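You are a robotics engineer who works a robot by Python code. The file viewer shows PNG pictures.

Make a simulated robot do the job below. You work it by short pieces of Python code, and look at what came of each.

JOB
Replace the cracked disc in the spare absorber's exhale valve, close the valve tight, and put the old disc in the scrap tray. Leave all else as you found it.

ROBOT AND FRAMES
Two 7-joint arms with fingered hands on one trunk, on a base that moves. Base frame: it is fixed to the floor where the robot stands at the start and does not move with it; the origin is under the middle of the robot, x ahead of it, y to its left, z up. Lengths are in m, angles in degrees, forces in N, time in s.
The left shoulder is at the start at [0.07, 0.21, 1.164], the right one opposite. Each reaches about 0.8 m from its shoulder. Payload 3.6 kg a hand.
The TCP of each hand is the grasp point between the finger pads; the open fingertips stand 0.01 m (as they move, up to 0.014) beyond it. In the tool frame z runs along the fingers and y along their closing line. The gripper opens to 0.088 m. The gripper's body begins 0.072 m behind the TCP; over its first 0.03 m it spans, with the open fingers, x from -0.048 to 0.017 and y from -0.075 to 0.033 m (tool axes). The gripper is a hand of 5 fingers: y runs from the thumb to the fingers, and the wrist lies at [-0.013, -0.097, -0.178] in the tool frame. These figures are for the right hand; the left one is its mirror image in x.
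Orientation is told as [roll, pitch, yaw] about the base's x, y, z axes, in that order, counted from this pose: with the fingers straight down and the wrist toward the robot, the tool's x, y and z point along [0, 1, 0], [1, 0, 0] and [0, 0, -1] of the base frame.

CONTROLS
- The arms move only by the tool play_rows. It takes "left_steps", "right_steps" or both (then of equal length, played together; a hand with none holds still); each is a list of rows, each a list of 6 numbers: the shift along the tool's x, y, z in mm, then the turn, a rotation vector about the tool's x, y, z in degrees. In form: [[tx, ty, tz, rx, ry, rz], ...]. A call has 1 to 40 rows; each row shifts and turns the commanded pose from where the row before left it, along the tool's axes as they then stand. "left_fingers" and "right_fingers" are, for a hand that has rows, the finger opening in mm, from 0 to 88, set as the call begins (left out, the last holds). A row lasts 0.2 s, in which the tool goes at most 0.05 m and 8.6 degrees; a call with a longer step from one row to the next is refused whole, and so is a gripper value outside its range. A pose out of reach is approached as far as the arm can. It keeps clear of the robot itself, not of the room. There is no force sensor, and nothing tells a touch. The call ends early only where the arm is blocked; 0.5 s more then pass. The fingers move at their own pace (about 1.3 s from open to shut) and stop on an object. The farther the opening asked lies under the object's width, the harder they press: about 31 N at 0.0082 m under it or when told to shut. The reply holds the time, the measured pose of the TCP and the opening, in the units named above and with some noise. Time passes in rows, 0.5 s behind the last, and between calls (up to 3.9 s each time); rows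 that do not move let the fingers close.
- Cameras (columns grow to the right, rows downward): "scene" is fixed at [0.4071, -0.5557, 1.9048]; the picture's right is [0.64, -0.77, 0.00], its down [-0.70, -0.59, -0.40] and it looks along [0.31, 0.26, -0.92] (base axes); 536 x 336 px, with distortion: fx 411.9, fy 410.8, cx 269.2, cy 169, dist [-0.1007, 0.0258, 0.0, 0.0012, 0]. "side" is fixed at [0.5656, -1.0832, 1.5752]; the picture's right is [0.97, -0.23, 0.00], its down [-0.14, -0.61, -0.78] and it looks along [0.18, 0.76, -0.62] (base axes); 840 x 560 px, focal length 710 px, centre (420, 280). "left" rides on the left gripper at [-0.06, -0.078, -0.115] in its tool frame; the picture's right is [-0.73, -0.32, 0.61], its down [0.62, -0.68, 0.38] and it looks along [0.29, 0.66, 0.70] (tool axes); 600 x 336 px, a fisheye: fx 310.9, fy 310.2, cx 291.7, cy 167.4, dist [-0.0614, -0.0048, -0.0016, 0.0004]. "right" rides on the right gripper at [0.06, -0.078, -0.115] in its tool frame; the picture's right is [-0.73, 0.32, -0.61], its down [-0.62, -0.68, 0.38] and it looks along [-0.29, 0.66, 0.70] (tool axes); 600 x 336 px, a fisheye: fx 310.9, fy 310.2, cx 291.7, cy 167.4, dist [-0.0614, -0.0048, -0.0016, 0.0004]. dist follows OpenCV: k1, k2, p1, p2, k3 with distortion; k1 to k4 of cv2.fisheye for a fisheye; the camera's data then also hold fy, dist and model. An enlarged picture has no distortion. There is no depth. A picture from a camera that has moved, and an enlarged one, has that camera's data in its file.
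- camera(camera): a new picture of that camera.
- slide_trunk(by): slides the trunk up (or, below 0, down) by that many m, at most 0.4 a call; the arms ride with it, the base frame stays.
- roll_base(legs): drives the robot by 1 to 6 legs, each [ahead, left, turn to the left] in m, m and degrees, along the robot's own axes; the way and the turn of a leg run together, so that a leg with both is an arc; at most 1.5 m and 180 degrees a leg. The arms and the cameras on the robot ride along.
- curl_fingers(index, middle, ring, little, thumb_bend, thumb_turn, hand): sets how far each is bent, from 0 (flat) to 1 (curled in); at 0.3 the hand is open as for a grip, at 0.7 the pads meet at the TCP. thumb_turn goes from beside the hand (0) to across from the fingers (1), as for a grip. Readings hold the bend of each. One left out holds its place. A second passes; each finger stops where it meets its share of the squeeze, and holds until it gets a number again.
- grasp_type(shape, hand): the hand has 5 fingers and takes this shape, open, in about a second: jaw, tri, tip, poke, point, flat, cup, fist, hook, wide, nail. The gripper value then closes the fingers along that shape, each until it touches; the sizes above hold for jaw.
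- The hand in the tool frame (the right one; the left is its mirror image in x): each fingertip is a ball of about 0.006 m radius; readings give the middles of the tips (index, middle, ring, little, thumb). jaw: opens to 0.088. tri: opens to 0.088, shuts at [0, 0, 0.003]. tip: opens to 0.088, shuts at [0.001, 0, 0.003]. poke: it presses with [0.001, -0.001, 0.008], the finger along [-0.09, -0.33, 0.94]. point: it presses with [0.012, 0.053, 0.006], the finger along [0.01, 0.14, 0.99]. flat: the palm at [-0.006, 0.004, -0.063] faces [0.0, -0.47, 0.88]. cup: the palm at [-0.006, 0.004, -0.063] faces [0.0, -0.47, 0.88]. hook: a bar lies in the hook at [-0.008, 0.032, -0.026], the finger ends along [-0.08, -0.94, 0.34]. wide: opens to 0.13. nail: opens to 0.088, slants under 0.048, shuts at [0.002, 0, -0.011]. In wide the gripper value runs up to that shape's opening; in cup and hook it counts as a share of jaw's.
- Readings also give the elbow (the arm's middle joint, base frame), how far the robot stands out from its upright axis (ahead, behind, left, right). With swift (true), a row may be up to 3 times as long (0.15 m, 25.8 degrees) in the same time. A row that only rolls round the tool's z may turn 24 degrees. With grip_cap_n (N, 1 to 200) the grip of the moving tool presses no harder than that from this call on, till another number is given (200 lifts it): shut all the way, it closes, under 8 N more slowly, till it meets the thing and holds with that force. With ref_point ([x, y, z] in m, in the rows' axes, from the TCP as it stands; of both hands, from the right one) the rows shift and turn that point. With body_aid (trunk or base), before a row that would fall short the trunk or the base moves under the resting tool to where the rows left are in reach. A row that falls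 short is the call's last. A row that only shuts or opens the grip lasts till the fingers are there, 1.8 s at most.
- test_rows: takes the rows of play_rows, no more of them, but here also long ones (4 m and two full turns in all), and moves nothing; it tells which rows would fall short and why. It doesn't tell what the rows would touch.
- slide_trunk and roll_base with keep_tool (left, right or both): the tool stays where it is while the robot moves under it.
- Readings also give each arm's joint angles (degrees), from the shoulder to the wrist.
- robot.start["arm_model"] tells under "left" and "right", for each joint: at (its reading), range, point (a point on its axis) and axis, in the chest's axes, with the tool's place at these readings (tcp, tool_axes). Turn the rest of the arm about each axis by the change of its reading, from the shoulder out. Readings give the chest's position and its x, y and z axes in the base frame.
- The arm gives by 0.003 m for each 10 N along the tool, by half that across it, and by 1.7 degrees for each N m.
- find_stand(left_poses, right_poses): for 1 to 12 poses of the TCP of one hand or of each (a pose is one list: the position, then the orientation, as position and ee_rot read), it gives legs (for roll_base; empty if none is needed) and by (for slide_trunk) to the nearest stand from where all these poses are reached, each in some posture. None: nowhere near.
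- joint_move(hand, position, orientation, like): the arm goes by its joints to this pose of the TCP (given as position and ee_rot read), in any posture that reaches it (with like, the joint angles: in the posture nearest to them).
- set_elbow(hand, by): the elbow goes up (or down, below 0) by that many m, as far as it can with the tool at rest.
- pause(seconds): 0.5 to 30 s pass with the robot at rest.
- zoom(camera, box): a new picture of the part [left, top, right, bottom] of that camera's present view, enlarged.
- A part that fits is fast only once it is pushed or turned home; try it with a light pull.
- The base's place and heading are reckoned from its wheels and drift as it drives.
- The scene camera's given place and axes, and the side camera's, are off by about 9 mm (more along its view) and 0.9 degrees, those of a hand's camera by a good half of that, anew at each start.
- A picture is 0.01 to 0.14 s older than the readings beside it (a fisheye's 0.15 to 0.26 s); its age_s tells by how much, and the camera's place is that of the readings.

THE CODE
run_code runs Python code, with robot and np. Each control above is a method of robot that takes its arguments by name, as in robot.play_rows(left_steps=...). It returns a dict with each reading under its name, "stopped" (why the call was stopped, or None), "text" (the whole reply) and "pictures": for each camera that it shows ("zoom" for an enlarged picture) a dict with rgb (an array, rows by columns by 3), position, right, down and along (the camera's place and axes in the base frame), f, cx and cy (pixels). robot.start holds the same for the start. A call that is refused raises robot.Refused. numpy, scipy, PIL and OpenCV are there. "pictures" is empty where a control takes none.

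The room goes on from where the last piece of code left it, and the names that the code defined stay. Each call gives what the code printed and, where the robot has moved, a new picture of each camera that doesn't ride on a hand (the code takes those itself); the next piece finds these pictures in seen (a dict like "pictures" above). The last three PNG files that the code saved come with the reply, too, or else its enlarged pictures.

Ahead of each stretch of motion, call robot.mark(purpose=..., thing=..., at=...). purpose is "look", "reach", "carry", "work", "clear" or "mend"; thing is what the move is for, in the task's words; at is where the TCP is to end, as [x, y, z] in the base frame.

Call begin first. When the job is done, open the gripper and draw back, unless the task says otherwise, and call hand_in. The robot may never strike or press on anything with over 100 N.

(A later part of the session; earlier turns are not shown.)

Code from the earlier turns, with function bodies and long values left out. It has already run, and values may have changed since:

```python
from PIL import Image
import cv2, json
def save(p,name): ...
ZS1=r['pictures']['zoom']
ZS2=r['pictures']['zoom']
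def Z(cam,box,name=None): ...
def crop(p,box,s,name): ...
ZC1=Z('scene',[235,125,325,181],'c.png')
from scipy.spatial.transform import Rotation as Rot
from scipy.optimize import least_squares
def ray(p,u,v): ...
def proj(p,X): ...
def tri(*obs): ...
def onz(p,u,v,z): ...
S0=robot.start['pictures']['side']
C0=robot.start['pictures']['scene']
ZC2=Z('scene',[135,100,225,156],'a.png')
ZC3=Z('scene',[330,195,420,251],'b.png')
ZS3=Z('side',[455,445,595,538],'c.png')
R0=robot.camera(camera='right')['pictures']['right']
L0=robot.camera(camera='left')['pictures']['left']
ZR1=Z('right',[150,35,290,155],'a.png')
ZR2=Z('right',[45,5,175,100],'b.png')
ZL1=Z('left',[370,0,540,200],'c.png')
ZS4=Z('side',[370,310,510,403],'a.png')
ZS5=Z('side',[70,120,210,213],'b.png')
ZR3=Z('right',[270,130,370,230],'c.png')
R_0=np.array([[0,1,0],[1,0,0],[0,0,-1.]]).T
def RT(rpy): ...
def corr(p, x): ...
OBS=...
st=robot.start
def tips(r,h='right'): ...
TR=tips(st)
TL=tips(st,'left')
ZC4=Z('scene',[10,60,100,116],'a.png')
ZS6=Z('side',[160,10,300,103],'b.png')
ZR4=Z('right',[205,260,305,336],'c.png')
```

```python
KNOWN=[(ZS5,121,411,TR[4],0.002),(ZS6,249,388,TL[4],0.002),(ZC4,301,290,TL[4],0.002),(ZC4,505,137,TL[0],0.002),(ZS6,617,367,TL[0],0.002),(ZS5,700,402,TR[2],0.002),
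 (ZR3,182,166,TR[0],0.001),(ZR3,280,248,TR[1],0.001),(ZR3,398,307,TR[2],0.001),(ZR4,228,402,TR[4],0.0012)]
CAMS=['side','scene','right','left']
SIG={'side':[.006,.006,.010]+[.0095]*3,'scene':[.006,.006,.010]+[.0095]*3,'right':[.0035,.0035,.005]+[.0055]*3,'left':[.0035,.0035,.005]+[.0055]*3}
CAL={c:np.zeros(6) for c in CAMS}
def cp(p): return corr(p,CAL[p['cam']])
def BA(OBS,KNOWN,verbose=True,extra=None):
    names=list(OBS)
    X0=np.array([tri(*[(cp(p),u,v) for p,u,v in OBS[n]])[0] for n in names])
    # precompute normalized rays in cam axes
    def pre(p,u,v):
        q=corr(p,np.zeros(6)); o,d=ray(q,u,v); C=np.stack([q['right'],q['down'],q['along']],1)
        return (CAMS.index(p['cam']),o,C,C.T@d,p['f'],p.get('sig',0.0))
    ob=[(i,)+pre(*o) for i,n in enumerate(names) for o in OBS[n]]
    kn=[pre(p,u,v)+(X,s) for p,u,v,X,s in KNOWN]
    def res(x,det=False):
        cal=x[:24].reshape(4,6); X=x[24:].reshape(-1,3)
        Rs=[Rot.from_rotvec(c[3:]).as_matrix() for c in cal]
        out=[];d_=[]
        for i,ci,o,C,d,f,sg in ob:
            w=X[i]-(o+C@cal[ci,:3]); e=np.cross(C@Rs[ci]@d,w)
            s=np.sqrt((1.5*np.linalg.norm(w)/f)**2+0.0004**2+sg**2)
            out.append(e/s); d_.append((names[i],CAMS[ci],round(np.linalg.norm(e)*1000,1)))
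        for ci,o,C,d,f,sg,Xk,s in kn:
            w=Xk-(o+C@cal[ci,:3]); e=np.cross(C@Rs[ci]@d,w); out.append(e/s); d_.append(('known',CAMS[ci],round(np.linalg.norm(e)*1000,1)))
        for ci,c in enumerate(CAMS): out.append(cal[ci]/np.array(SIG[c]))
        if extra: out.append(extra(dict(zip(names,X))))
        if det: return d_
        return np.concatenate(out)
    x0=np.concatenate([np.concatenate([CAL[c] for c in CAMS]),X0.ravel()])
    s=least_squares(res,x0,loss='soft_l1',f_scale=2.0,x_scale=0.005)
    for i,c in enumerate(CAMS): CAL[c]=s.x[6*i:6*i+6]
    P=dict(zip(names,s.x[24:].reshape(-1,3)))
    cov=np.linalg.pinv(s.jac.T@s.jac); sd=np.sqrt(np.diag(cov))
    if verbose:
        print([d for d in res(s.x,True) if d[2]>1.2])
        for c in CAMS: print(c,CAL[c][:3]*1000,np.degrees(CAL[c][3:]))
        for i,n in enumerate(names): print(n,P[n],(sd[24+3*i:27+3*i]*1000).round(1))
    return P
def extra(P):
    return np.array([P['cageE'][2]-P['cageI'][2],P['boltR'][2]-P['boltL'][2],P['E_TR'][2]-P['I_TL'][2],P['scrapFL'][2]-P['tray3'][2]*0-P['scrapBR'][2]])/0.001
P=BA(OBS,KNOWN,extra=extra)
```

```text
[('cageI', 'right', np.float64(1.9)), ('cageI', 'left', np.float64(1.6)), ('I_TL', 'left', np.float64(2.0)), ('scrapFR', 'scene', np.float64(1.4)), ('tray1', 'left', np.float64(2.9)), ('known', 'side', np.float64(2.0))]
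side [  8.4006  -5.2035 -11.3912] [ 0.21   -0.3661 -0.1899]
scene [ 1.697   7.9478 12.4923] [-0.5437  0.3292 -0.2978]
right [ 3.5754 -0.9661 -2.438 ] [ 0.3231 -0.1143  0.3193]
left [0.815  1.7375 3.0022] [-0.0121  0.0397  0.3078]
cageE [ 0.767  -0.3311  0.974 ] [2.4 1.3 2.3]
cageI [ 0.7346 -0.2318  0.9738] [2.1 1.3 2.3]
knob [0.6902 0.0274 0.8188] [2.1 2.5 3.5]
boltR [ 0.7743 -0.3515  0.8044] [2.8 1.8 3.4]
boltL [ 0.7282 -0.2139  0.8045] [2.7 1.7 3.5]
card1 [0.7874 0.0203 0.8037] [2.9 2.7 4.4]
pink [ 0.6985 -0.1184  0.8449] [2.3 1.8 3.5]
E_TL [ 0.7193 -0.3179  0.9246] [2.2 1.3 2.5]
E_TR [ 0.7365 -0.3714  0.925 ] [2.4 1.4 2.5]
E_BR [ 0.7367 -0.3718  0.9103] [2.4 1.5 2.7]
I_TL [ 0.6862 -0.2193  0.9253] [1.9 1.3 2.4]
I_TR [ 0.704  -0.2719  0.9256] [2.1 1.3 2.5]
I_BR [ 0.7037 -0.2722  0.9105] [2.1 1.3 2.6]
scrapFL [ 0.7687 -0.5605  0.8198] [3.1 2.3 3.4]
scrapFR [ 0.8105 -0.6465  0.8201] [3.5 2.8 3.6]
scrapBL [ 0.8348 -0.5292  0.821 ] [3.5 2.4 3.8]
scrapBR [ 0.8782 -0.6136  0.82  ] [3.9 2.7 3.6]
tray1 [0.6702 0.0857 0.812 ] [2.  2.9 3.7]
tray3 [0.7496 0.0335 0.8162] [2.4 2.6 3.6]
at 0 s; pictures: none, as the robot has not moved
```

```python
def circ(c,r,z,n=72):
    a=np.linspace(0,2*np.pi,n+1); return np.stack([c[0]+r*np.cos(a),c[1]+r*np.sin(a),np.full(n+1,z)],1)
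def overlay(p,curves,name,s=1,pts=(),box=None):
    im=np.ascontiguousarray(p['rgb'].copy()); im=cv2.resize(im,None,fx=s,fy=s,interpolation=cv2.INTER_CUBIC)
    q=cp(p); cols=[(255,0,0),(0,255,0),(255,255,0),(0,255,255),(255,0,255),(255,128,0)]
    for i,c in enumerate(curves):
        uv=(proj(q,c)+0.5)*s-0.5
        for a in uv: cv2.circle(im,(int(round(a[0])),int(round(a[1]))),1,cols[i%6],-1)
    for X in pts:
        a=(proj(q,X)[0]+0.5)*s-0.5; cv2.drawMarker(im,(int(round(a[0])),int(round(a[1]))),(255,0,0),cv2.MARKER_CROSS,9,1)
    im=Image.fromarray(im)
    if box: im=im.crop([b*s for b in box])
    im.save(name)
def zr(p,c,u,v,r):
    # height where the ray meets the near side of a cylinder
    o,d=ray(cp(p),u,v); a=d[:2]@d[:2]; w=o[:2]-c[:2]; b=2*w@d[:2]; cc=w@w-r*r; D=b*b-4*a*cc
    return [round(float(o[2]+d[2]*(-b+s*np.sqrt(D))/2/a),4) for s in (-1,1)]
def lat(p,c,u,v):
    o,d=ray(cp(p),u,v); n=np.array([-d[1],d[0]]); n/=np.linalg.norm(n); return round(float(n@(o[:2]-c[:2])),4)
c=P['cageE']
print('ring',lat(ZS1,c,269,310),lat(ZS1,c,524,300),'dome',lat(ZS1,c,295,230),lat(ZS1,c,498,225),'cage',lat(ZS1,c,307,225),lat(ZS1,c,487,225))
print('ring top',zr(ZS1,c,397,364,0.029),'ring bot',zr(ZS1,c,397,411,0.029),'collar bot',zr(ZS1,c,397,420,0.026),'dome top far',zr(ZS1,c,397,144,0.023),'cage band bot',zr(ZS1,c,397,308,0.0205))
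k=P['knob']
print('disc',lat(ZS2,k,317,291),lat(ZS2,k,421,291),'knob',lat(ZS2,k,349,270),lat(ZS2,k,386,270),'knob base',zr(ZS2,k,368,299,0.0059),'disc top edge',zr(ZS2,k,369,319,0.0168),'disc bottom edge',zr(ZS2,k,369,325,0.0168))
print('tab corner',onz(cp(ZS4),417,429,0.797), 'absorber foot', zr(ZS4,(P['boltR']+P['boltL'])/2,290,402,0.0625), lat(ZS4,(P['boltR']+P['boltL'])/2,38,225),lat(ZS4,(P['boltR']+P['boltL'])/2,541,230))
for uv in [(195,162),(300,330),(460,558)]: print('edge',onz(cp(S0),*uv,0.797))
for uv in [(20,128),(428,288),(446,212),(85,25)]: print('corner',onz(cp(C0),*uv,0.797))
for uv in [(494,352),(703,558)]: print('card bottom',onz(cp(S0),*uv,0.797))
print('card top',tri((cp(S0),590,181),(cp(C0),336,65),(cp(R0),305,0)))
print('orange',onz(cp(ZS1),722,495,0.799))
overlay(ZS1,[circ(c,0.029,0.955),circ(c,0.029,0.942),circ(c,0.023,0.980),circ(c,0.0205,0.974)],'a.png',2,box=(230,120,560,440))
```

```text
ring 0.0302 -0.0301 dome 0.024 -0.0234 cage 0.0212 -0.0208
ring top [0.9544, 0.9059] ring bot [0.9401, 0.8905] collar bot [0.9348, 0.8901] dome top far [1.0135, 0.9788] cage band bot [0.9642, 0.9308]
disc 0.0165 -0.0164 knob 0.0059 -0.0058 knob base [0.808, 0.7998] disc top edge [0.8079, 0.7843] disc bottom edge [0.8056, 0.7819]
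tab corner [ 0.7663 -0.3639  0.797 ] absorber foot [0.7929, 0.6632] 0.0668 -0.0673
edge [0.389  0.4214 0.797 ]
edge [ 0.5701 -0.2007  0.797 ]
edge [ 0.7202 -0.6504  0.797 ]
corner [0.3723 0.4223 0.797 ]
corner [ 0.7792 -0.8     0.797 ]
corner [ 0.9916 -0.7278  0.797 ]
corner [0.7727 0.5891 0.797 ]
card bottom [ 0.8662 -0.3213  0.797 ]
card bottom [ 1.0042 -0.715   0.797 ]
card top (array([ 1.0041, -0.28  ,  1.0629]), [4.0, 0.9, 4.4])
orange [ 0.8807 -0.2543  0.799 ]
at 0 s; pictures: a.png
```

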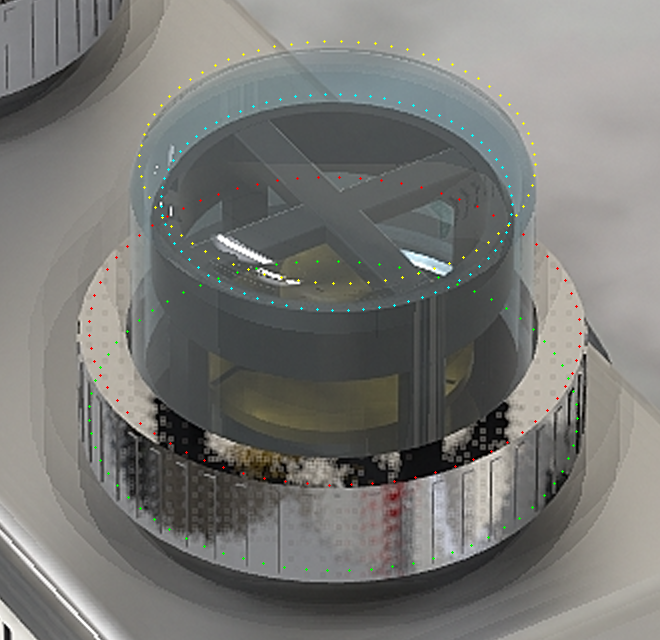

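```python
AM=robot.start['arm_model']
def rodr(a,t):
    K=np.array([[0,-a[2],a[1]],[a[2],0,-a[0]],[-a[1],a[0],0]]); return np.eye(3)+np.sin(t)*K+(1-np.cos(t))*K@K
class Arm:
    def __init__(s,h):
        m=AM[h]; s.at=np.radians(m['at']); s.rng=np.radians(m['range']); s.pt=np.array(m['point']); s.ax=np.array(m['axis']); s.ax/=np.linalg.norm(s.ax,axis=1)[:,None]
        s.tcp=np.array(m['tcp']); s.T=np.array(m['tool_axes']).T
    def fk(s,q):
        R=np.eye(3);t=np.zeros(3);A=[];Pp=[]
        for i in range(7):
            a=R@s.ax[i];p=R@s.pt[i]+t;A.append(a);Pp.append(p)
            Ri=rodr(a,q[i]-s.at[i]); R=Ri@R; t=Ri@(t-p)+p
        return R@s.tcp+t,R@s.T,np.array(A),np.array(Pp)
    def ik(s,p,R,q,mar=np.radians(4),it=60):
        q=q.copy(); lo=s.rng[:,0]+mar; hi=s.rng[:,1]-mar
        for k in range(it):
            x,Rx,A,Pp=s.fk(q); e=np.r_[p-x,0.2*Rot.from_matrix(R@Rx.T).as_rotvec()]
            if np.linalg.norm(e)<3e-4 and k>2: return q,True
            J=np.r_[np.cross(A,x-Pp).T,0.2*A.T]
            u=(q-(lo+hi)/2)/((hi-lo)/2); W=np.diag(1/(1+8*np.abs(u)**8))
            Ji=W@J.T@np.linalg.inv(J@W@J.T+1e-4*np.eye(6))
            dq=Ji@e+(np.eye(7)-Ji@J)@(-0.1*u**5)*(k<it-20)
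            q=np.clip(q+dq*min(1,0.3/(np.abs(dq).max()+1e-9)),lo,hi)
        return q,np.linalg.norm(e)<1e-3
AR={'right':Arm('right'),'left':Arm('left')}
V=P['cageE'][:2].copy(); TH=17.8
eD=np.array([np.cos(np.radians(TH)),np.sin(np.radians(TH))]); eS=np.array([eD[1],-eD[0]])
def sd(s,d): return V+s*eS+(d-0.147)*eD
def tosd(X): w=np.array(X[:2])-V; return round(w@eS,3),round(w@eD+0.147,3)
def chest(p,R,b):  # b=(x,y,heading,z)
    Rb=Rot.from_euler('z',b[2],degrees=True).as_matrix(); return Rb.T@(np.array(p)-[b[0],b[1],b[3]]),Rb.T@R
def yawrange(b,z=0.948):
    a=AR['right']; q0=a.at.copy(); p0,R0_,_,_=a.fk(q0)
    pt,Rt=chest([*V,z],RT([0,0,b[2]]),b)
    for t in np.linspace(0.1,1,10): q0,ok=a.ik(p0+(pt-p0)*t,Rt,q0)
    if not ok: return None
    out=[]
    for sg in(-1,1):
        q=q0.copy();last=0
        for y in range(10,200,10):
            q2,ok=a.ik(*chest([*V,z],RT([0,0,b[2]+sg*y]),b),q)
            if not ok or np.abs(q2-q).max()>0.6:break
            q=q2;last=y
        out.append(sg*last)
    return out
print(np.linalg.norm(AR['right'].pt[3]-AR['right'].pt[1]),np.linalg.norm(AR['right'].pt[5]-AR['right'].pt[3]))
import time;t=time.time()
for zc in(1.164,1.25,1.33):
  for db in(-0.36,-0.30,-0.24):
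    print(zc,db,[(sb,yawrange((*sd(sb,db),TH,zc))) for sb in(-0.3,-0.2,-0.1)])
print(time.time()-t, tosd([0,0]), tosd(P['knob']))
```

```text
0.3081132259413737 0.2926455364429808
1.164 -0.36 [(-0.3, [-70, 20]), (-0.2, [-30, 40]), (-0.1, None)]
1.164 -0.3 [(-0.3, [-70, 70]), (-0.2, [-40, 40]), (-0.1, None)]
1.164 -0.24 [(-0.3, None), (-0.2, None), (-0.1, None)]
1.25 -0.36 [(-0.3, [-40, 70]), (-0.2, None), (-0.1, None)]
1.25 -0.3 [(-0.3, [-60, 80]), (-0.2, [0, 60]), (-0.1, None)]
1.25 -0.24 [(-0.3, [-10, 90]), (-0.2, None), (-0.1, None)]
1.33 -0.36 [(-0.3, None), (-0.2, None), (-0.1, None)]
1.33 -0.3 [(-0.3, None), (-0.2, None), (-0.1, None)]
1.33 -0.24 [(-0.3, [0, 20]), (-0.2, None), (-0.1, None)]
4.040055990219116 (np.float64(-0.55), np.float64(-0.482)) (np.float64(-0.365), np.float64(0.183))
at 0 s; pictures: none, as the robot has not moved
```

```python
rng=np.random.default_rng(0)
def sols(h,p,R,n=12):
    a=AR[h];out=[]
    for i in range(n):
        q=rng.uniform(a.rng[:,0],a.rng[:,1])*0.8; q[3]=1.4
        q,ok=a.ik(p,R,q,it=70)
        if ok and all(np.abs(q-o).max()>0.5 for o in out): out.append(q)
    return out
def sweep(b,q0,y0,z=0.948,step=10):
    a=AR['right'];out=[];qs=[]
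    for sg in(-1,1):
        q=q0.copy();last=y0
        for y in range(step,300,step):
            q2,ok=a.ik(*chest([*V,z],RT([0,0,b[2]+y0+sg*y]),b),q,it=40)
            if not ok or np.abs(q2-q).max()>0.6:break
            q=q2;last=y0+sg*y
        out.append(last);qs.append(np.degrees(q).round())
    return out,qs
t=time.time()
for zc in(1.164,1.3):
  for db in(-0.34,-0.26):
    for sb in(-0.3,-0.2):
      b=(*sd(sb,db),TH,zc)
      print('--',zc,db,sb)
      for y0 in (30,):
        for q in sols('right',*chest([*V,0.948],RT([0,0,TH+y0]),b)):
            o,qs=sweep(b,q,y0); print(y0,np.degrees(q).round(),o,'elbow',AR['right'].fk(q)[3][3].round(2))
print(time.time()-t)
```

```text
-- 1.164 -0.34 -0.3
30 [ 105.   78. -114.  114.   84.  -43.    8.] [-50, 110] elbow [ 0.16 -0.5   0.01]
30 [ 125.  -13.  138.  114.  -75.  -63. -130.] [10, 80] elbow [ 0.33 -0.16  0.16]
30 [-33. 138.  -1. 114.  -9.   5. 126.] [-70, 120] elbow [ 0.22 -0.42  0.17]
30 [-44. 111.  27. 114.  91. -30.   9.] [-70, 120] elbow [ 0.17 -0.49  0.07]
30 [ -34.  143.   -5.  114. -135.   -7. -105.] [-70, 60] elbow [ 0.23 -0.4   0.19]
-- 1.164 -0.34 -0.2
30 [ 102.   65. -112.  120. -112.   45. -145.] [-70, 40] elbow [ 0.22 -0.48  0.02]
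30 [ 51.  61. -52. 120.  62. -67.  23.] [-70, 120] elbow [ 0.21 -0.47 -0.09]
30 [ 112.   63. -123.  120.   69.  -41.   38.] [-70, 120] elbow [ 0.22 -0.47  0.05]
30 [  64.   65.  -67.  120. -116.   61. -153.] [-70, 30] elbow [ 0.21 -0.48 -0.06]
30 [-46. 132.  26. 121.  67. -23.  52.] [-40, 110] elbow [ 0.24 -0.43  0.13]
-- 1.164 -0.26 -0.3
30 [-18. 133. -15. 130.  38.  -2.  71.] [-10, 150] elbow [ 0.16 -0.44  0.19]
30 [130. -12. 137. 130. 107.  67.  36.] [0, 90] elbow [ 0.31 -0.17  0.18]
30 [-45.  87.  38. 130.  77. -50.  11.] [-10, 140] elbow [ 0.08 -0.52 -0.02]
30 [-19. 134. -15. 130.  10.  -2. 100.] [-10, 150] elbow [ 0.16 -0.43  0.19]
-- 1.164 -0.26 -0.2
30 [ 88.  76. -97. 138.  60. -54.  40.] [30, 150] elbow [ 0.17 -0.5  -0.01]
30 [ -31.  141.    6.  138. -160.   18.  -75.] [30, 50] elbow [ 0.22 -0.4   0.19]
-- 1.3 -0.34 -0.3
30 [   7.   38.   -2.  105. -128.   72.  161.] [20, 130] elbow [ 0.13 -0.4  -0.24]
30 [  92.   69. -126.  105.   67.  -21.   20.] [-90, 120] elbow [ 0.2  -0.49 -0.01]
30 [  8.  45.  -9. 105.  56. -65. -14.] [-20, 120] elbow [ 0.13 -0.42 -0.21]
30 [102. -12. 139. 104. 125.  66.  41.] [0, 90] elbow [ 0.37 -0.16  0.04]
30 [ 28.  67. -46. 105.  65. -44.   1.] [-20, 120] elbow [ 0.15 -0.48 -0.11]
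-- 1.3 -0.34 -0.2
30 [ 31.  54. -49. 111.  47. -54.  18.] [-90, 140] elbow [ 0.18 -0.45 -0.16]
30 [ 70.  61. -99. 111.  46. -37.  40.] [-90, 140] elbow [ 0.23 -0.46 -0.06]
-- 1.3 -0.26 -0.3
30 [-54. 133.  -4. 120. 137.  21. -33.] [10, 60] elbow [ 0.25 -0.44  0.1 ]
30 [-13.  58.  -3. 120.  57. -55.  -4.] [-10, 170] elbow [ 0.06 -0.47 -0.17]
30 [-55. 118.   6. 120.  -3. -14.  97.] [-10, 80] elbow [ 0.2  -0.48  0.06]
30 [  53.   83.  -87.  120. -127.   28. -157.] [-20, 30] elbow [ 0.12 -0.51 -0.04]
30 [  85.   82. -121.  120. -130.   25. -151.] [-20, 30] elbow [ 0.13 -0.51 -0.02]
30 [ -12.   37.    9.  120. -128.   73.  162.] [20, 170] elbow [ 0.05 -0.4  -0.24]
30 [ -61.  107.   18.  120. -148.   17. -125.] [30, 90] elbow [ 0.17 -0.5   0.03]
-- 1.3 -0.26 -0.2
30 [ 22.  65. -50. 127.  38. -52.  31.] [-30, 230] elbow [ 0.14 -0.48 -0.13]
30 [  22.   65.  -51.  127. -142.   51. -149.] [10, 40] elbow [ 0.14 -0.48 -0.13]
30 [ -1.  46. -19. 127.  38. -66.   9.] [10, 230] elbow [ 0.09 -0.42 -0.22]
5.893280744552612
at 0 s; pictures: none, as the robot has not moved
```

```python
for uv in [(357,292),(408,283),(352,334)]:
    print(uv,ray(cp(R0),*uv)[1],onz(cp(R0),*uv,0.0),onz(cp(R0),*uv,0.8))
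print('leg',onz(cp(C0),355,298,0),onz(cp(C0),122,205,0),onz(cp(S0),263,408,0))
print('base corner',onz(cp(S0),165,432,0.3),onz(cp(C0),165,325,0.1))
b=(*sd(-0.2,-0.335),TH,1.285); print(b)
for y0 in (-60,0):
  for q in sols('right',*chest([*V,0.948],RT([0,0,TH+y0]),b),20):
    o,qs=sweep(b,q,y0); print(y0,np.degrees(q).round(),o,qs,'elbow',AR['right'].fk(q)[3][3].round(2))
Z('right',[300,200,480,336],'a.png');
```

```text
(357, 292) [ 0.3902 -0.6478 -0.6543] [ 1.1329 -1.6226  0.    ] [ 0.6559 -0.8305  0.8   ]
(408, 283) [ 0.4375 -0.7328 -0.5212] [ 1.4528 -2.1699  0.    ] [ 0.7813 -1.0451  0.8   ]
(352, 334) [ 0.2583 -0.6949 -0.6712] [ 0.8547 -1.6821  0.    ] [ 0.5468 -0.8538  0.8   ]
leg [ 0.8028 -0.7426  0.    ] [0.4252 0.3768 0.    ] [0.4308 0.381  0.    ]
base corner [0.2339 0.0792 0.3   ] [ 0.1847 -0.1984  0.1   ]
(np.float64(0.24694388476901646), np.float64(-0.28798691878115734), 17.8, 1.285)
-60 [ 103.   25. -138.  108.   65.  -76.  151.] [-90, 140] [array([ 104.,   16., -142.,   95.,   90.,  -77.,  164.]), array([  89.,   35., -121.,   70.,  137.,  -76., -122.])] elbow [ 0.35 -0.32  0.04]
-60 [ 104.   24. -139.  108. -115.   76.  -29.] [-90, 40] [array([ 104.,   16., -142.,   95.,  -90.,   77.,  -16.]), array([  90.,   59., -120.,  111., -121.,   27., -151.])] elbow [ 0.35 -0.32  0.05]
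0 [  75.   57. -104.  119. -150.   61.  -97.] [-90, 40] [array([ 104.,   16., -142.,   95.,  -90.,   77.,  -16.]), array([  90.,   59., -120.,  111., -121.,   27., -151.])] elbow [ 0.25 -0.45 -0.06]
0 [ 42.  55. -65. 119.  27. -70.  64.] [-90, 140] [array([ 104.,   16., -142.,   95.,   90.,  -77.,  164.]), array([  89.,   35., -121.,   70.,  137.,  -76., -122.])] elbow [ 0.21 -0.45 -0.14]
0 [  91.   53. -123.  119.   30.  -56.   93.] [-90, 140] [array([ 104.,   16., -142.,   95.,   90.,  -77.,  164.]), array([  89.,   35., -121.,   70.,  137.,  -76., -122.])] elbow [ 0.27 -0.44 -0.01]
at 0 s; pictures: a.png
```

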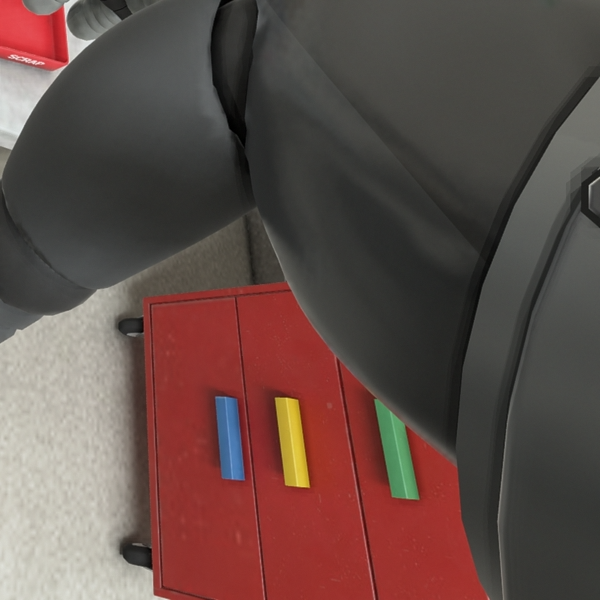

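```python
robot.mark(purpose='reach',thing='exhale valve ring',at=[0.767,-0.331,1.03])
r=robot.slide_trunk(by=0.12)
r=robot.roll_base(legs=[[0.200,-0.322,18.1]]); print(r['text']); LAST=r
```

```text
clock: 5.2
left_position: [0.7086, -0.0414, 1.2463]
left_ee_rot: [0.1, 0.1, 18.4]
left_opening: 0.0876
left_shape: jaw
left_bend: [0.3, 0.3, 0.3, 0.3, 0.3, 0.97]
left_fingertips: [[-0.0045, 0.0489, 0.0026], [0.0093, 0.0507, 0.0031], [0.0234, 0.0497, 0.0002], [0.036, 0.0478, -0.0157], [-0.0002, -0.0505, 0.0013]]
left_joint angles: [117.7, 37.7, -96.8, 109.6, 78.8, -80.9, 73.2]
left_elbow: [0.4104, 0.1564, 1.4012]
right_position: [0.7681, -0.5189, 1.3171]
right_ee_rot: [0.0, 0.2, 18.4]
right_opening: 0.0873
right_shape: jaw
right_bend: [0.3, 0.3, 0.3, 0.3, 0.3, 0.97]
right_fingertips: [[0.0053, 0.0483, 0.0018], [-0.0088, 0.0504, 0.0027], [-0.023, 0.0503, 0.0002], [-0.0358, 0.0474, -0.0166], [0.0001, -0.0504, 0.0013]]
right_joint angles: [14.2, 111.9, 12.4, 113.2, -75.3, 71.7, -152.4]
right_elbow: [0.4632, -0.7403, 1.4081]
trunk travel left (down, up): [-0.819, 0.121]
robot x, y, heading: [0.2425, -0.2983, 18.3]
stands out: [0.584, 0.267, 0.438, 0.568]
chest position: [0.2492, -0.2967, 1.2834]
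chest axes: [[0.9487, 0.3162, -0.0018], [-0.3162, 0.9487, 0.0004], [0.0018, 0.0002, 1.0]]
at 5 s; pictures: scene, side
```

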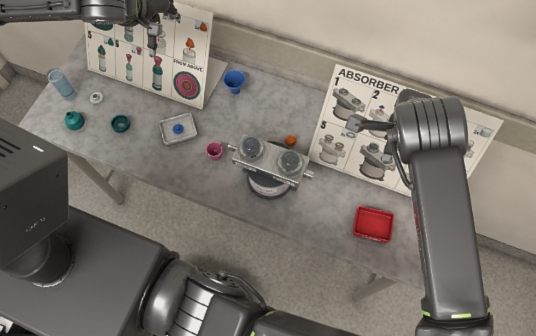

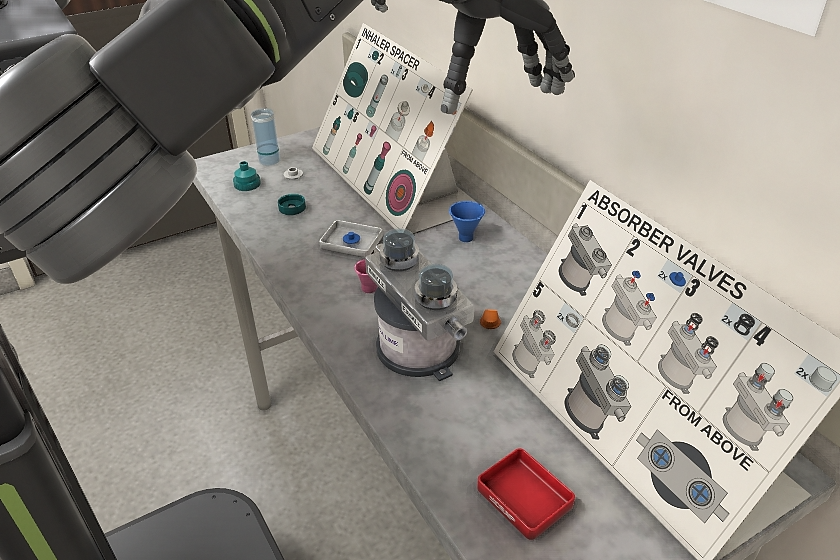

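```python
def CAMP(cam):
    p=robot.camera(camera=cam)['pictures'][cam]; p['cam']=cam; return p
def ZZ(cam,box,name=None):
    p=Z(cam,[float(b) for b in box],name); p['cam']=cam; return p
R1=CAMP('right'); L1=CAMP('left')
crop(R1,(0,0,600,336),2,'a.png'); crop(L1,(0,0,600,336),2,'b.png')
for n in ('cageE','cageI','knob','boltR','boltL','scrapFL'): print(n,proj(cp(R1),P[n]),proj(cp(L1),P[n]))
ZS7=ZZ('side',[437,30,577,123],'c.png'); print(proj(cp(ZS7),tips(LAST)))
```

```text
cageE [[ 78.8415 177.8279]] [[592.0801 145.9527]]
cageI [[ 40.0558 136.4199]] [[552.1014 197.9522]]
knob [[ 2.7319 91.365 ]] [[412.0233 300.0806]]
boltR [[ 87.4023 215.0087]] [[577.7212 179.8483]]
boltL [[ 42.391  170.1052]] [[530.4595 234.0376]]
scrapFL [[147.5804 301.4966]] [[635.2146 137.3636]]
[[563.4325 358.2881]
 [630.7979 393.0641]
 [691.5769 410.8968]
 [745.7443 338.0125]
 [ 47.6216 509.8702]]
at 5 s; pictures: a.png, b.png, c.png
```

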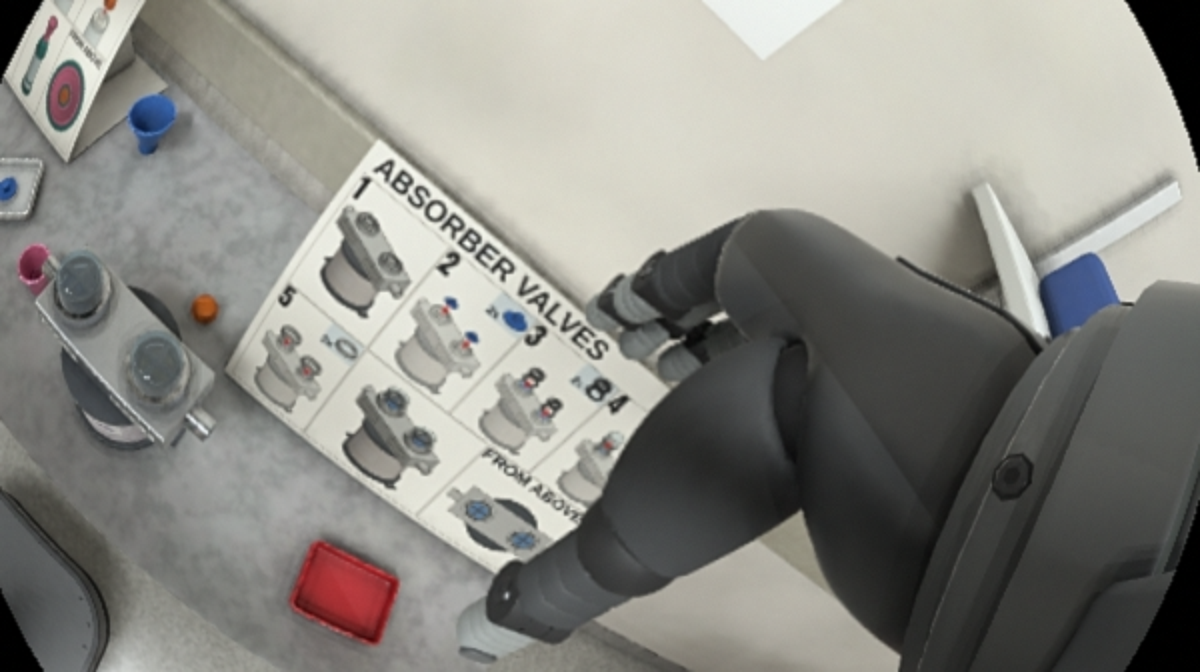

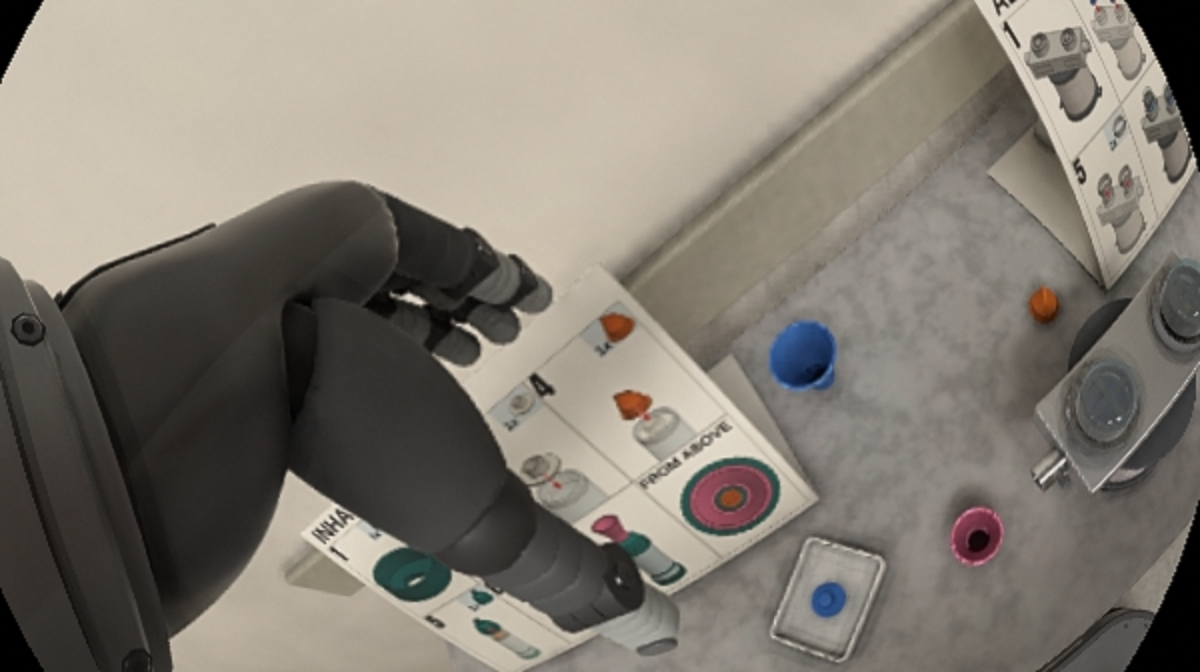

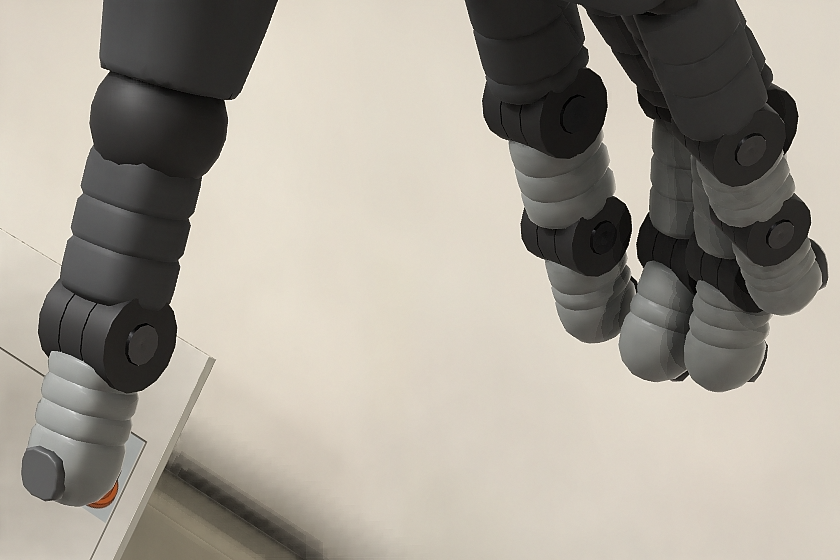

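```python
ZR5=ZZ('right',[20,110,130,230],'a.png')
ZL2=ZZ('left',[375,230,460,336],'b.png')
ZL3=ZZ('left',[470,130,600,290],'c.png')
for p in (ZR5,ZL2,ZL3): print(p['f'],{n:proj(cp(p),P[n])[0].round() for n in ('cageE','cageI','knob','boltR','boltL','pink','card1','tray1','tray3')})
```

```text
757.1 {'cageE': array([395., 321.]), 'cageI': array([176., 182.]), 'knob': array([-196.,  -37.]), 'boltR': array([426., 433.]), 'boltL': array([197., 298.]), 'pink': array([ -8., 152.]), 'card1': array([ 81., -33.]), 'tray1': array([-331., -115.]), 'tray3': array([-31., -57.])}
1156.1 {'cageE': array([1712., -387.]), 'cageI': array([1134.,  -78.]), 'knob': array([236., 329.]), 'boltR': array([1458., -169.]), 'boltL': array([948., 100.]), 'pink': array([647., 237.]), 'card1': array([193.,  92.]), 'tray1': array([118., 401.]), 'tray3': array([180., 180.])}
252.7 {'cageE': array([494.,  27.]), 'cageI': array([368.,  94.]), 'knob': array([171., 183.]), 'boltR': array([438.,  75.]), 'boltL': array([327., 133.]), 'pink': array([261., 163.]), 'card1': array([162., 131.]), 'tray1': array([145., 199.]), 'tray3': array([159., 151.])}
at 5 s; pictures: a.png, b.png, c.png
```

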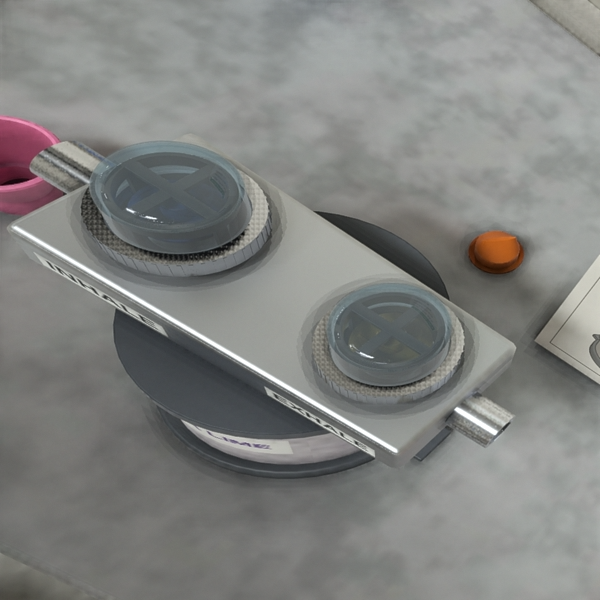

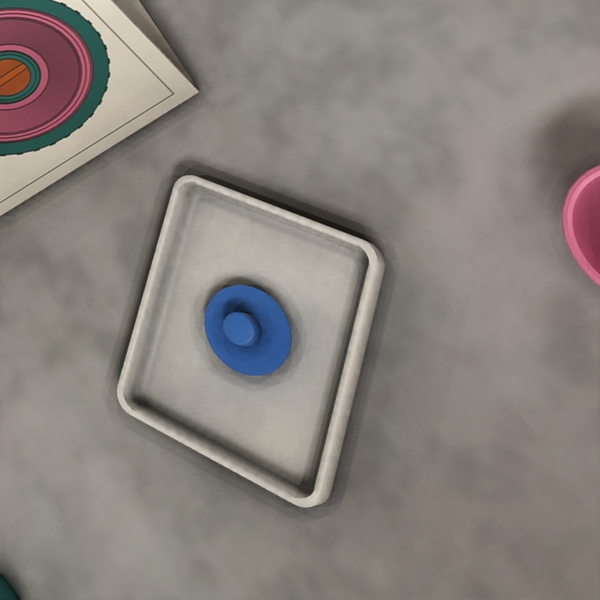

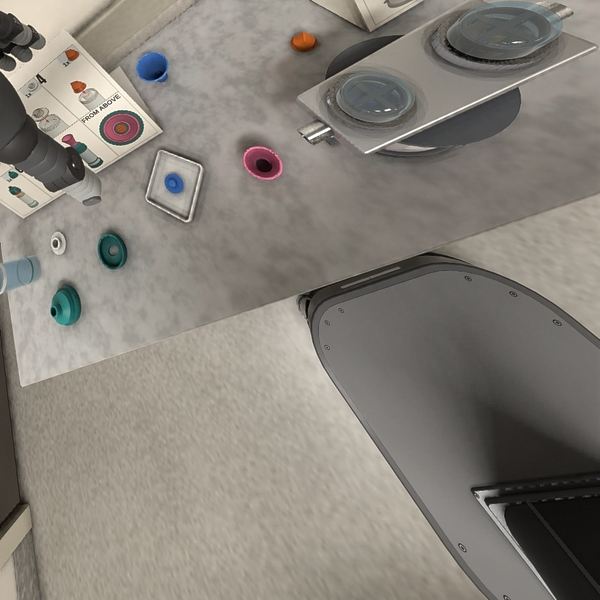

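```python
OLD=[ZR1,ZR2,ZR3,ZR4,R0,ZL1,L0]
for p in OLD: p['old']=True
ODO=np.zeros(3); CB=np.array([0.2425,-0.2983,0])
def isold(p): return p.get('old',False) or p['cam'] in('side','scene')
def odo(o):
    Rz=rodr([0,0,1],o[2]); return Rz,CB-Rz@CB+np.array([o[0],o[1],0])
def cp(p):
    q=corr(p,CAL[p['cam']])
    if isold(p):
        Rz,t=odo(ODO); q['position']=Rz@q['position']+t
        for k in('right','down','along'): q[k]=Rz@q[k]
    return q
KNOWN=[k+(True,) for k in KNOWN] if len(KNOWN[0])==5 else KNOWN
T1=tips(LAST)
KNOWN+=[(ZS7,u,v,T1[i],0.0015,False) for i,(u,v) in enumerate([(594,305),(658,342),(724,352),(782,278),(75,458)])]
OBS['cageE']+=[(ZR5,389,327),(ZL3,503,30)]
OBS['cageI']+=[(ZR5,169,189),(ZL3,373,95)]
OBS['knob']+=[(ZL2,239,329)]
OBS['card1']+=[(ZL2,199,92)]
OBS['tray3']+=[(ZL2,183,181)]
OBS['tray1']+=[(ZL2,124,402)]
OBS['pink']+=[(ZL3,263,163)]
OBS['E_TL']+=[(ZR5,265,387)]
OBS['card2']=[(ZR5,535,341),(ZS4,741,252),(ZR1,0,0)][:2]
def BA(verbose=True):
    global ODO
    names=list(OBS)
    X0=np.array([tri(*[(cp(p),u,v) for p,u,v in OBS[n]])[0] for n in names])
    def pre(p,u,v):
        q=corr(p,np.zeros(6)); o,d=ray(q,u,v); C=np.stack([q['right'],q['down'],q['along']],1)
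        return (CAMS.index(p['cam']),o,C,C.T@d,p['f'],0.0005 if p['cam'] in('left','right') else 0.0002,isold(p))
    ob=[(i,None,0,False)+pre(*o) for i,n in enumerate(names) for o in OBS[n]]+[(-1,X,s,old)+pre(p,u,v) for p,u,v,X,s,old in KNOWN]
    def res(x,det=False):
        cal=x[:24].reshape(4,6); X=x[27:].reshape(-1,3); Rz,t=odo(x[24:27])
        Rs=[Rot.from_rotvec(c[3:]).as_matrix() for c in cal]
        out=[];d_=[]
        for i,Xk,sk,ko,ci,o,C,d,f,sg,old in ob:
            oo=o+C@cal[ci,:3]; dd=C@Rs[ci]@d
            if old: oo=Rz@oo+t; dd=Rz@dd
            Xi=X[i] if i>=0 else (Rz@Xk+t if ko else Xk)
            w=Xi-oo; e=w-dd*(dd@w); n=np.sqrt(w@w)
            s=np.sqrt((1.5*n/f)**2+sg**2+sk**2+(0.0015*n*(ci>1))**2)
            out.append(e/s)
            if det: d_.append((names[i] if i>=0 else 'known',CAMS[ci],round(float(np.linalg.norm(e)*1000),1)))
        if det: return d_
        for ci,c in enumerate(CAMS): out.append(cal[ci]/np.array(SIG[c]))
        out.append(x[24:27]/[0.01,0.01,0.015]); out.append(extra(dict(zip(names,X))))
        return np.concatenate(out)
    x0=np.concatenate([np.concatenate([CAL[c] for c in CAMS]),ODO,X0.ravel()])
    s=least_squares(res,x0,loss='soft_l1',f_scale=2.0,x_scale=0.005,max_nfev=25)
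    for i,c in enumerate(CAMS): CAL[c]=s.x[6*i:6*i+6]
    ODO=s.x[24:27]
    P=dict(zip(names,s.x[27:].reshape(-1,3)))
    sd_=np.sqrt(np.diag(np.linalg.pinv(s.jac.T@s.jac)))
    print([d for d in res(s.x,True) if d[2]>1.2]); print('odo',ODO[:2]*1000,np.degrees(ODO[2]))
    for c in CAMS: print(c,CAL[c][:3]*1000,np.degrees(CAL[c][3:]))
    for i,n in enumerate(names):
        if verbose or n in('cageE','knob'): print(n,P[n],(sd_[27+3*i:30+3*i]*1000).round(1))
    return P
P=BA()
```

```text
[('cageE', 'left', 1.5), ('cageI', 'right', 2.4), ('cageI', 'left', 1.3), ('cageI', 'right', 1.4), ('knob', 'right', 2.1), ('pink', 'left', 1.4), ('I_TL', 'left', 1.9), ('scrapFR', 'scene', 1.5), ('tray1', 'left', 3.2), ('tray3', 'right', 1.3), ('known', 'side', 1.4), ('known', 'right', 1.3)]
odo [-2.0745  1.1643] -0.4328622679681771
side [ 8.8831  0.1503 -2.3954] [ 0.4411 -0.5911  0.2123]
scene [ 5.1979  8.5846 16.9542] [-0.6458 -0.0043 -0.0201]
right [ 4.3801 -1.5073 -2.2307] [ 0.0608 -0.4421  0.287 ]
left [1.4808 2.7178 2.4902] [-0.0628  0.1293  0.4754]
cageE [ 0.7611 -0.3335  0.9725] [1.2 1.4 2. ]
cageI [ 0.73   -0.2343  0.9724] [1.4 1.6 2. ]
knob [0.6873 0.0252 0.8198] [2.3 2.7 3.2]
boltR [ 0.7669 -0.3533  0.8045] [1.5 2.  3.2]
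boltL [ 0.7227 -0.2159  0.8045] [2.3 2.1 3.3]
card1 [0.7841 0.0173 0.8036] [2.3 2.9 4.1]
pink [ 0.6945 -0.1204  0.8446] [2.1 2.2 3.4]
E_TL [ 0.7137 -0.3197  0.9239] [1.3 1.5 2.3]
E_TR [ 0.7301 -0.3737  0.9243] [1.3 1.6 2.3]
E_BR [ 0.7302 -0.3737  0.9097] [1.3 1.7 2.5]
I_TL [ 0.6818 -0.221   0.9247] [1.6 1.7 2.2]
I_TR [ 0.6989 -0.2739  0.9251] [1.4 1.6 2.2]
I_BR [ 0.6985 -0.2739  0.91  ] [1.5 1.6 2.3]
scrapFL [ 0.7596 -0.561   0.8194] [1.7 1.9 3.2]
scrapFR [ 0.7998 -0.6471  0.8199] [2.  2.2 3.4]
scrapBL [ 0.8251 -0.5307  0.8205] [1.7 2.1 3.4]
scrapBR [ 0.867  -0.6151  0.8195] [1.9 2.3 3.4]
tray1 [0.6678 0.0829 0.8139] [2.5 3.1 3.4]
tray3 [0.7464 0.0308 0.8168] [2.2 2.9 3.3]
card2 [ 0.856  -0.3277  0.8009] [1.9 3.  4.2]
at 5 s; pictures: none, as the robot has not moved
```

```python
V=P['cageE'][:2].copy(); HD=18.3
def bb(r): 
    c=r['chest position']; a=r['chest axes']; return (c[0],c[1],np.degrees(np.arctan2(a[0][1],a[0][0])),c[2])
b=bb(LAST); a=AR['right']; qn=np.radians(LAST['right_joint angles'])
def world(p,b): return rodr([0,0,1],np.radians(b[2]))@p+[b[0],b[1],b[3]]
print(world(a.fk(qn)[0],b))
for yr in(-30,0):
  for q in sols('right',*chest([*V,1.10],RT([0,0,HD+yr]),b),25):
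    path=np.array([world(a.fk(qn+(q-qn)*t)[0],b) for t in np.linspace(0,1,9)])
    print(yr,np.degrees(q).round(),'zmin',path[:,2].min().round(3),'dmax',max(tosd(x)[1] for x in path),'len',np.linalg.norm(np.diff(path,axis=0),axis=1).sum().round(2))
# posture along the stroke
q=np.radians([42,55,-65,119,27,-70,64.])
for sg in(-1,1):
    qq=q.copy()
    for y in range(0,150,15):
        qq,ok=a.ik(*chest([*V,0.954],RT([0,0,HD+sg*y]),b),qq)
        if not ok:break
        print(sg*y,np.degrees(qq).round(),world(a.fk(qq)[3][3],b).round(2))
```

```text
[ 0.7669 -0.5191  1.3194]
-30 [ 126.   41. -133.  127.   65.  -74.  117.] zmin 1.1 dmax 0.254 len 0.63
-30 [-50. 141.  42. 127.  66. -70. 119.] zmin 1.1 dmax 0.249 len 0.62
-30 [ -50.  141.   42.  127. -114.   70.  -61.] zmin 1.1 dmax 0.155 len 0.3
-30 [ 126.   42. -133.  127. -115.   74.  -63.] zmin 1.097 dmax 0.147 len 0.39
0 [-45. 132.  36. 129.  59. -50.  91.] zmin 1.1 dmax 0.227 len 0.56
0 [ 110.   60. -114.  129.   57.  -67.   78.] zmin 1.1 dmax 0.244 len 0.57
0 [ 102.   61. -105.  129. -124.   71. -104.] zmin 1.1 dmax 0.147 len 0.35
0 [ 49.  57. -73. 121.  28. -70.  69.] [ 0.6  -0.66  1.17]
-15 [  85.   51. -115.  121.   32.  -72.  104.] [ 0.65 -0.62  1.25]
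-30 [  97.   40. -130.  119.   41.  -75.  126.] [ 0.67 -0.57  1.3 ]
-45 [ 103.   31. -136.  115.   53.  -76.  141.] [ 0.68 -0.52  1.32]
-60 [ 105.   24. -139.  110.   66.  -77.  152.] [ 0.68 -0.49  1.34]
-75 [ 106.   19. -141.  104.   79.  -77.  160.] [ 0.68 -0.46  1.34]
-90 [ 106.   16. -143.   98.   91.  -77.  166.] [ 0.68 -0.44  1.34]
0 [ 49.  57. -73. 121.  28. -70.  69.] [ 0.6  -0.66  1.17]
15 [ 49.  60. -72. 120.  36. -58.  52.] [ 0.59 -0.67  1.18]
30 [ 51.  62. -74. 116.  48. -48.  31.] [ 0.59 -0.68  1.19]
45 [ 55.  63. -77. 112.  66. -42.   6.] [ 0.59 -0.68  1.2 ]
60 [ 58.  62. -78. 106.  85. -43. -22.] [ 0.6  -0.67  1.2 ]
75 [ 59.  59. -77. 100.  98. -50. -46.] [ 0.61 -0.66  1.2 ]
90 [ 61.  55. -77.  93. 106. -60. -64.] [ 0.62 -0.64  1.19]
105 [ 66.  51. -82.  87. 113. -68. -80.] [ 0.64 -0.62  1.2 ]
120 [ 78.  46. -99.  81. 124. -71. -97.] [ 0.66 -0.59  1.23]
135 [  88.   39. -117.   75.  135.  -74. -115.] [ 0.68 -0.56  1.26]
at 5 s; pictures: none, as the robot has not moved
```

```python
robot.mark(purpose='reach',thing='exhale valve ring',at=[float(V[0]),float(V[1]),0.954])
r=robot.joint_move(hand='right',position=[float(V[0])+0.001,float(V[1])+0.004,1.065],orientation=[0,0,HD-35],like=[118,38,-133,125,58,-75,124]); LAST=r
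def show(r,h='right'):
    print({k:r[k] for k in('clock','stopped',h+'_position',h+'_ee_rot',h+'_opening',h+'_joint angles',h+'_bend',h+'_fingertips','chest position') if k in r})
show(r)
R2=CAMP('right'); crop(R2,(0,0,600,336),2,'a.png')
def box(p,X,w):
    u,v=proj(cp(p),X)[0]; H,W=p['rgb'].shape[:2]
    h=w if p['cam'] in('left','right') else w*H/W
    l=min(max(u-w/2,0),W-w); t=min(max(v-h/2,0),H-h); return [l,t,l+w,t+h]
ZR6=ZZ('right',box(R2,[*V,0.96],110),'b.png')
print(proj(cp(ZR6),P['cageE']))
```

```text
{'clock': 10.4, 'stopped': None, 'right_position': [0.7621, -0.3296, 1.065], 'right_ee_rot': [-0.1, 0.3, -16.8], 'right_opening': 0.0879, 'right_joint angles': [123.7, 35.6, -137.5, 125.1, 63.7, -72.6, 126.7], 'right_bend': [0.3, 0.3, 0.3, 0.3, 0.3, 0.97], 'right_fingertips': [[0.0053, 0.0483, 0.0018], [-0.0088, 0.0504, 0.0027], [-0.023, 0.0503, 0.0002], [-0.0358, 0.0474, -0.0166], [0.0001, -0.0504, 0.0013]], 'chest position': [0.2484, -0.295, 1.2827]}
[[369.6468 246.0007]]
at 10 s; pictures: scene, side, a.png, b.png
```

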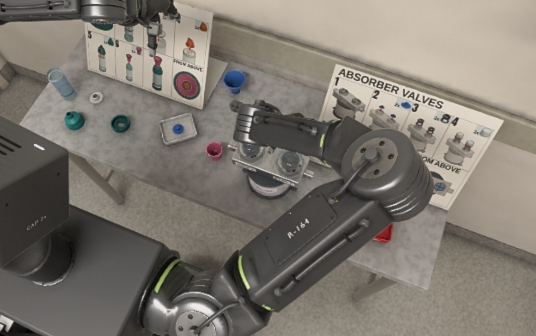

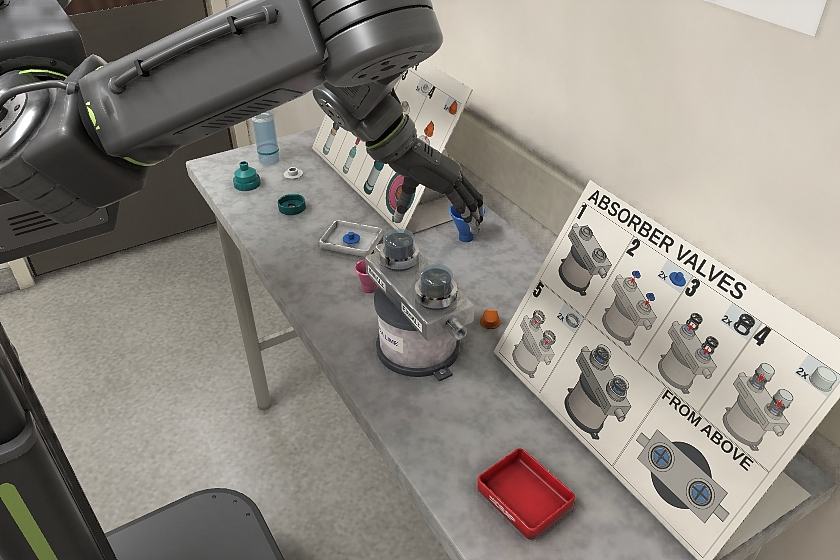

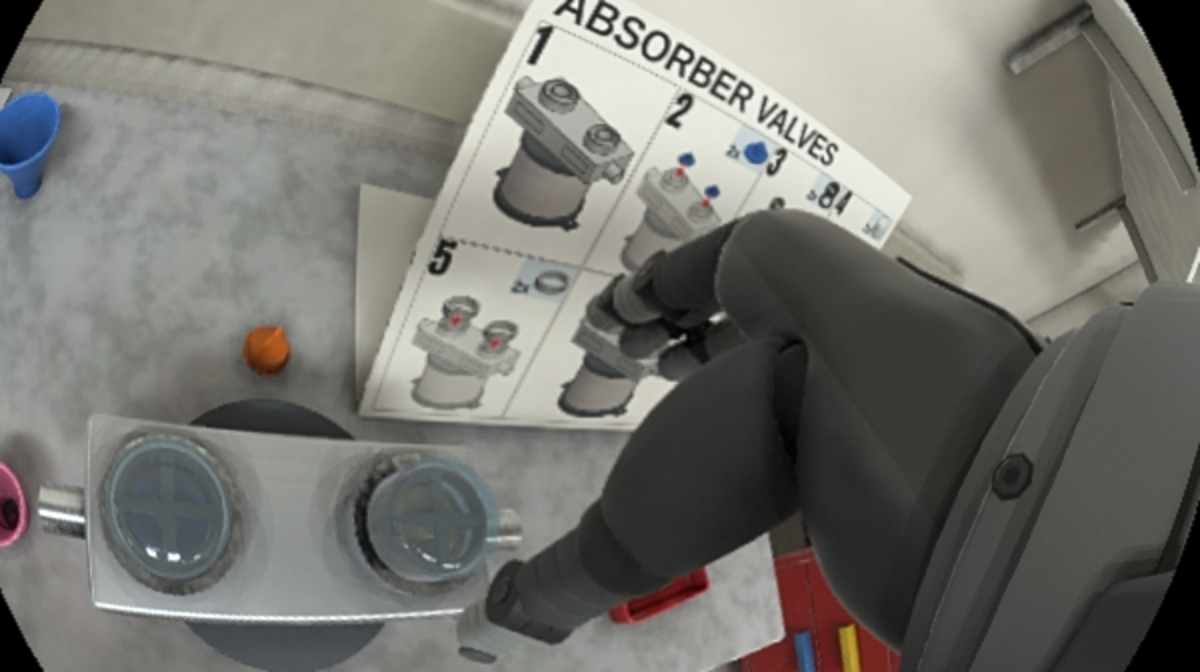

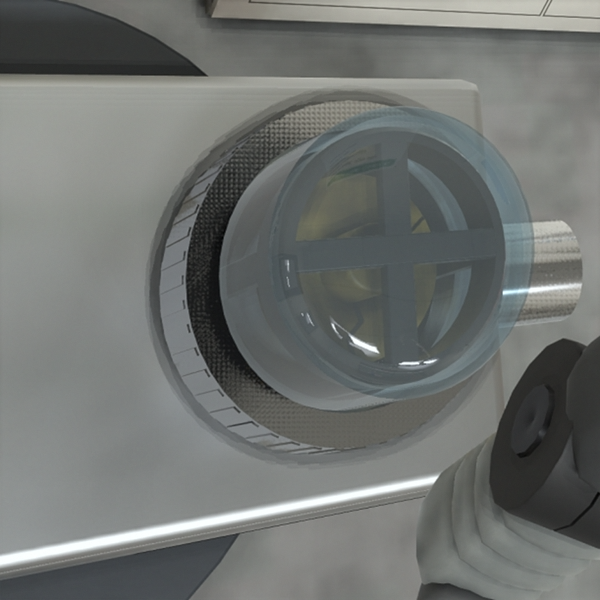

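```python
ZR7=ZZ('right',[30,195,140,305],'a.png')
ZS8=ZZ('side',[370,170,510,263],'b.png'); T2=tips(LAST); print(proj(cp(ZS8),T2))
ZR8=ZZ('right',[110,130,220,240],'c.png')
print(proj(cp(ZR7),P['cageI']),proj(cp(ZR8),P['card2']))
print({k:v for k,v in ZR6.items() if k!='rgb'})
Rt=RT(LAST['right_ee_rot']); print(Rt.T@(ZR6['position']-np.array(LAST['right_position'])),Rt.T@ZR6['right'],Rt.T@ZR6['down'],Rt.T@ZR6['along'])
```

```text
[[620.446  294.3515]
 [629.8019 333.6579]
 [629.7881 360.6342]
 [619.3533 327.6043]
 [170.1724 291.685 ]]
[[360.1692 247.466 ]] [[385.9026 384.9624]]
{'position': array([ 0.7056, -0.2509,  1.1799]), 'right': array([ 0.1034, -0.7884,  0.6065]), 'down': array([-0.8331, -0.4016, -0.3801]), 'along': array([ 0.5433, -0.466 , -0.6983]), 'f': 1307.0, 'cx': 716.1, 'cy': -163.9, 'age_s': 0.199, 'cam': 'right'}
[ 0.0588 -0.0774 -0.1146] [-0.7259  0.3237 -0.6069] [-0.6246 -0.6795  0.3848] [-0.2879  0.6584  0.6954]
at 10 s; pictures: a.png, b.png, c.png
```

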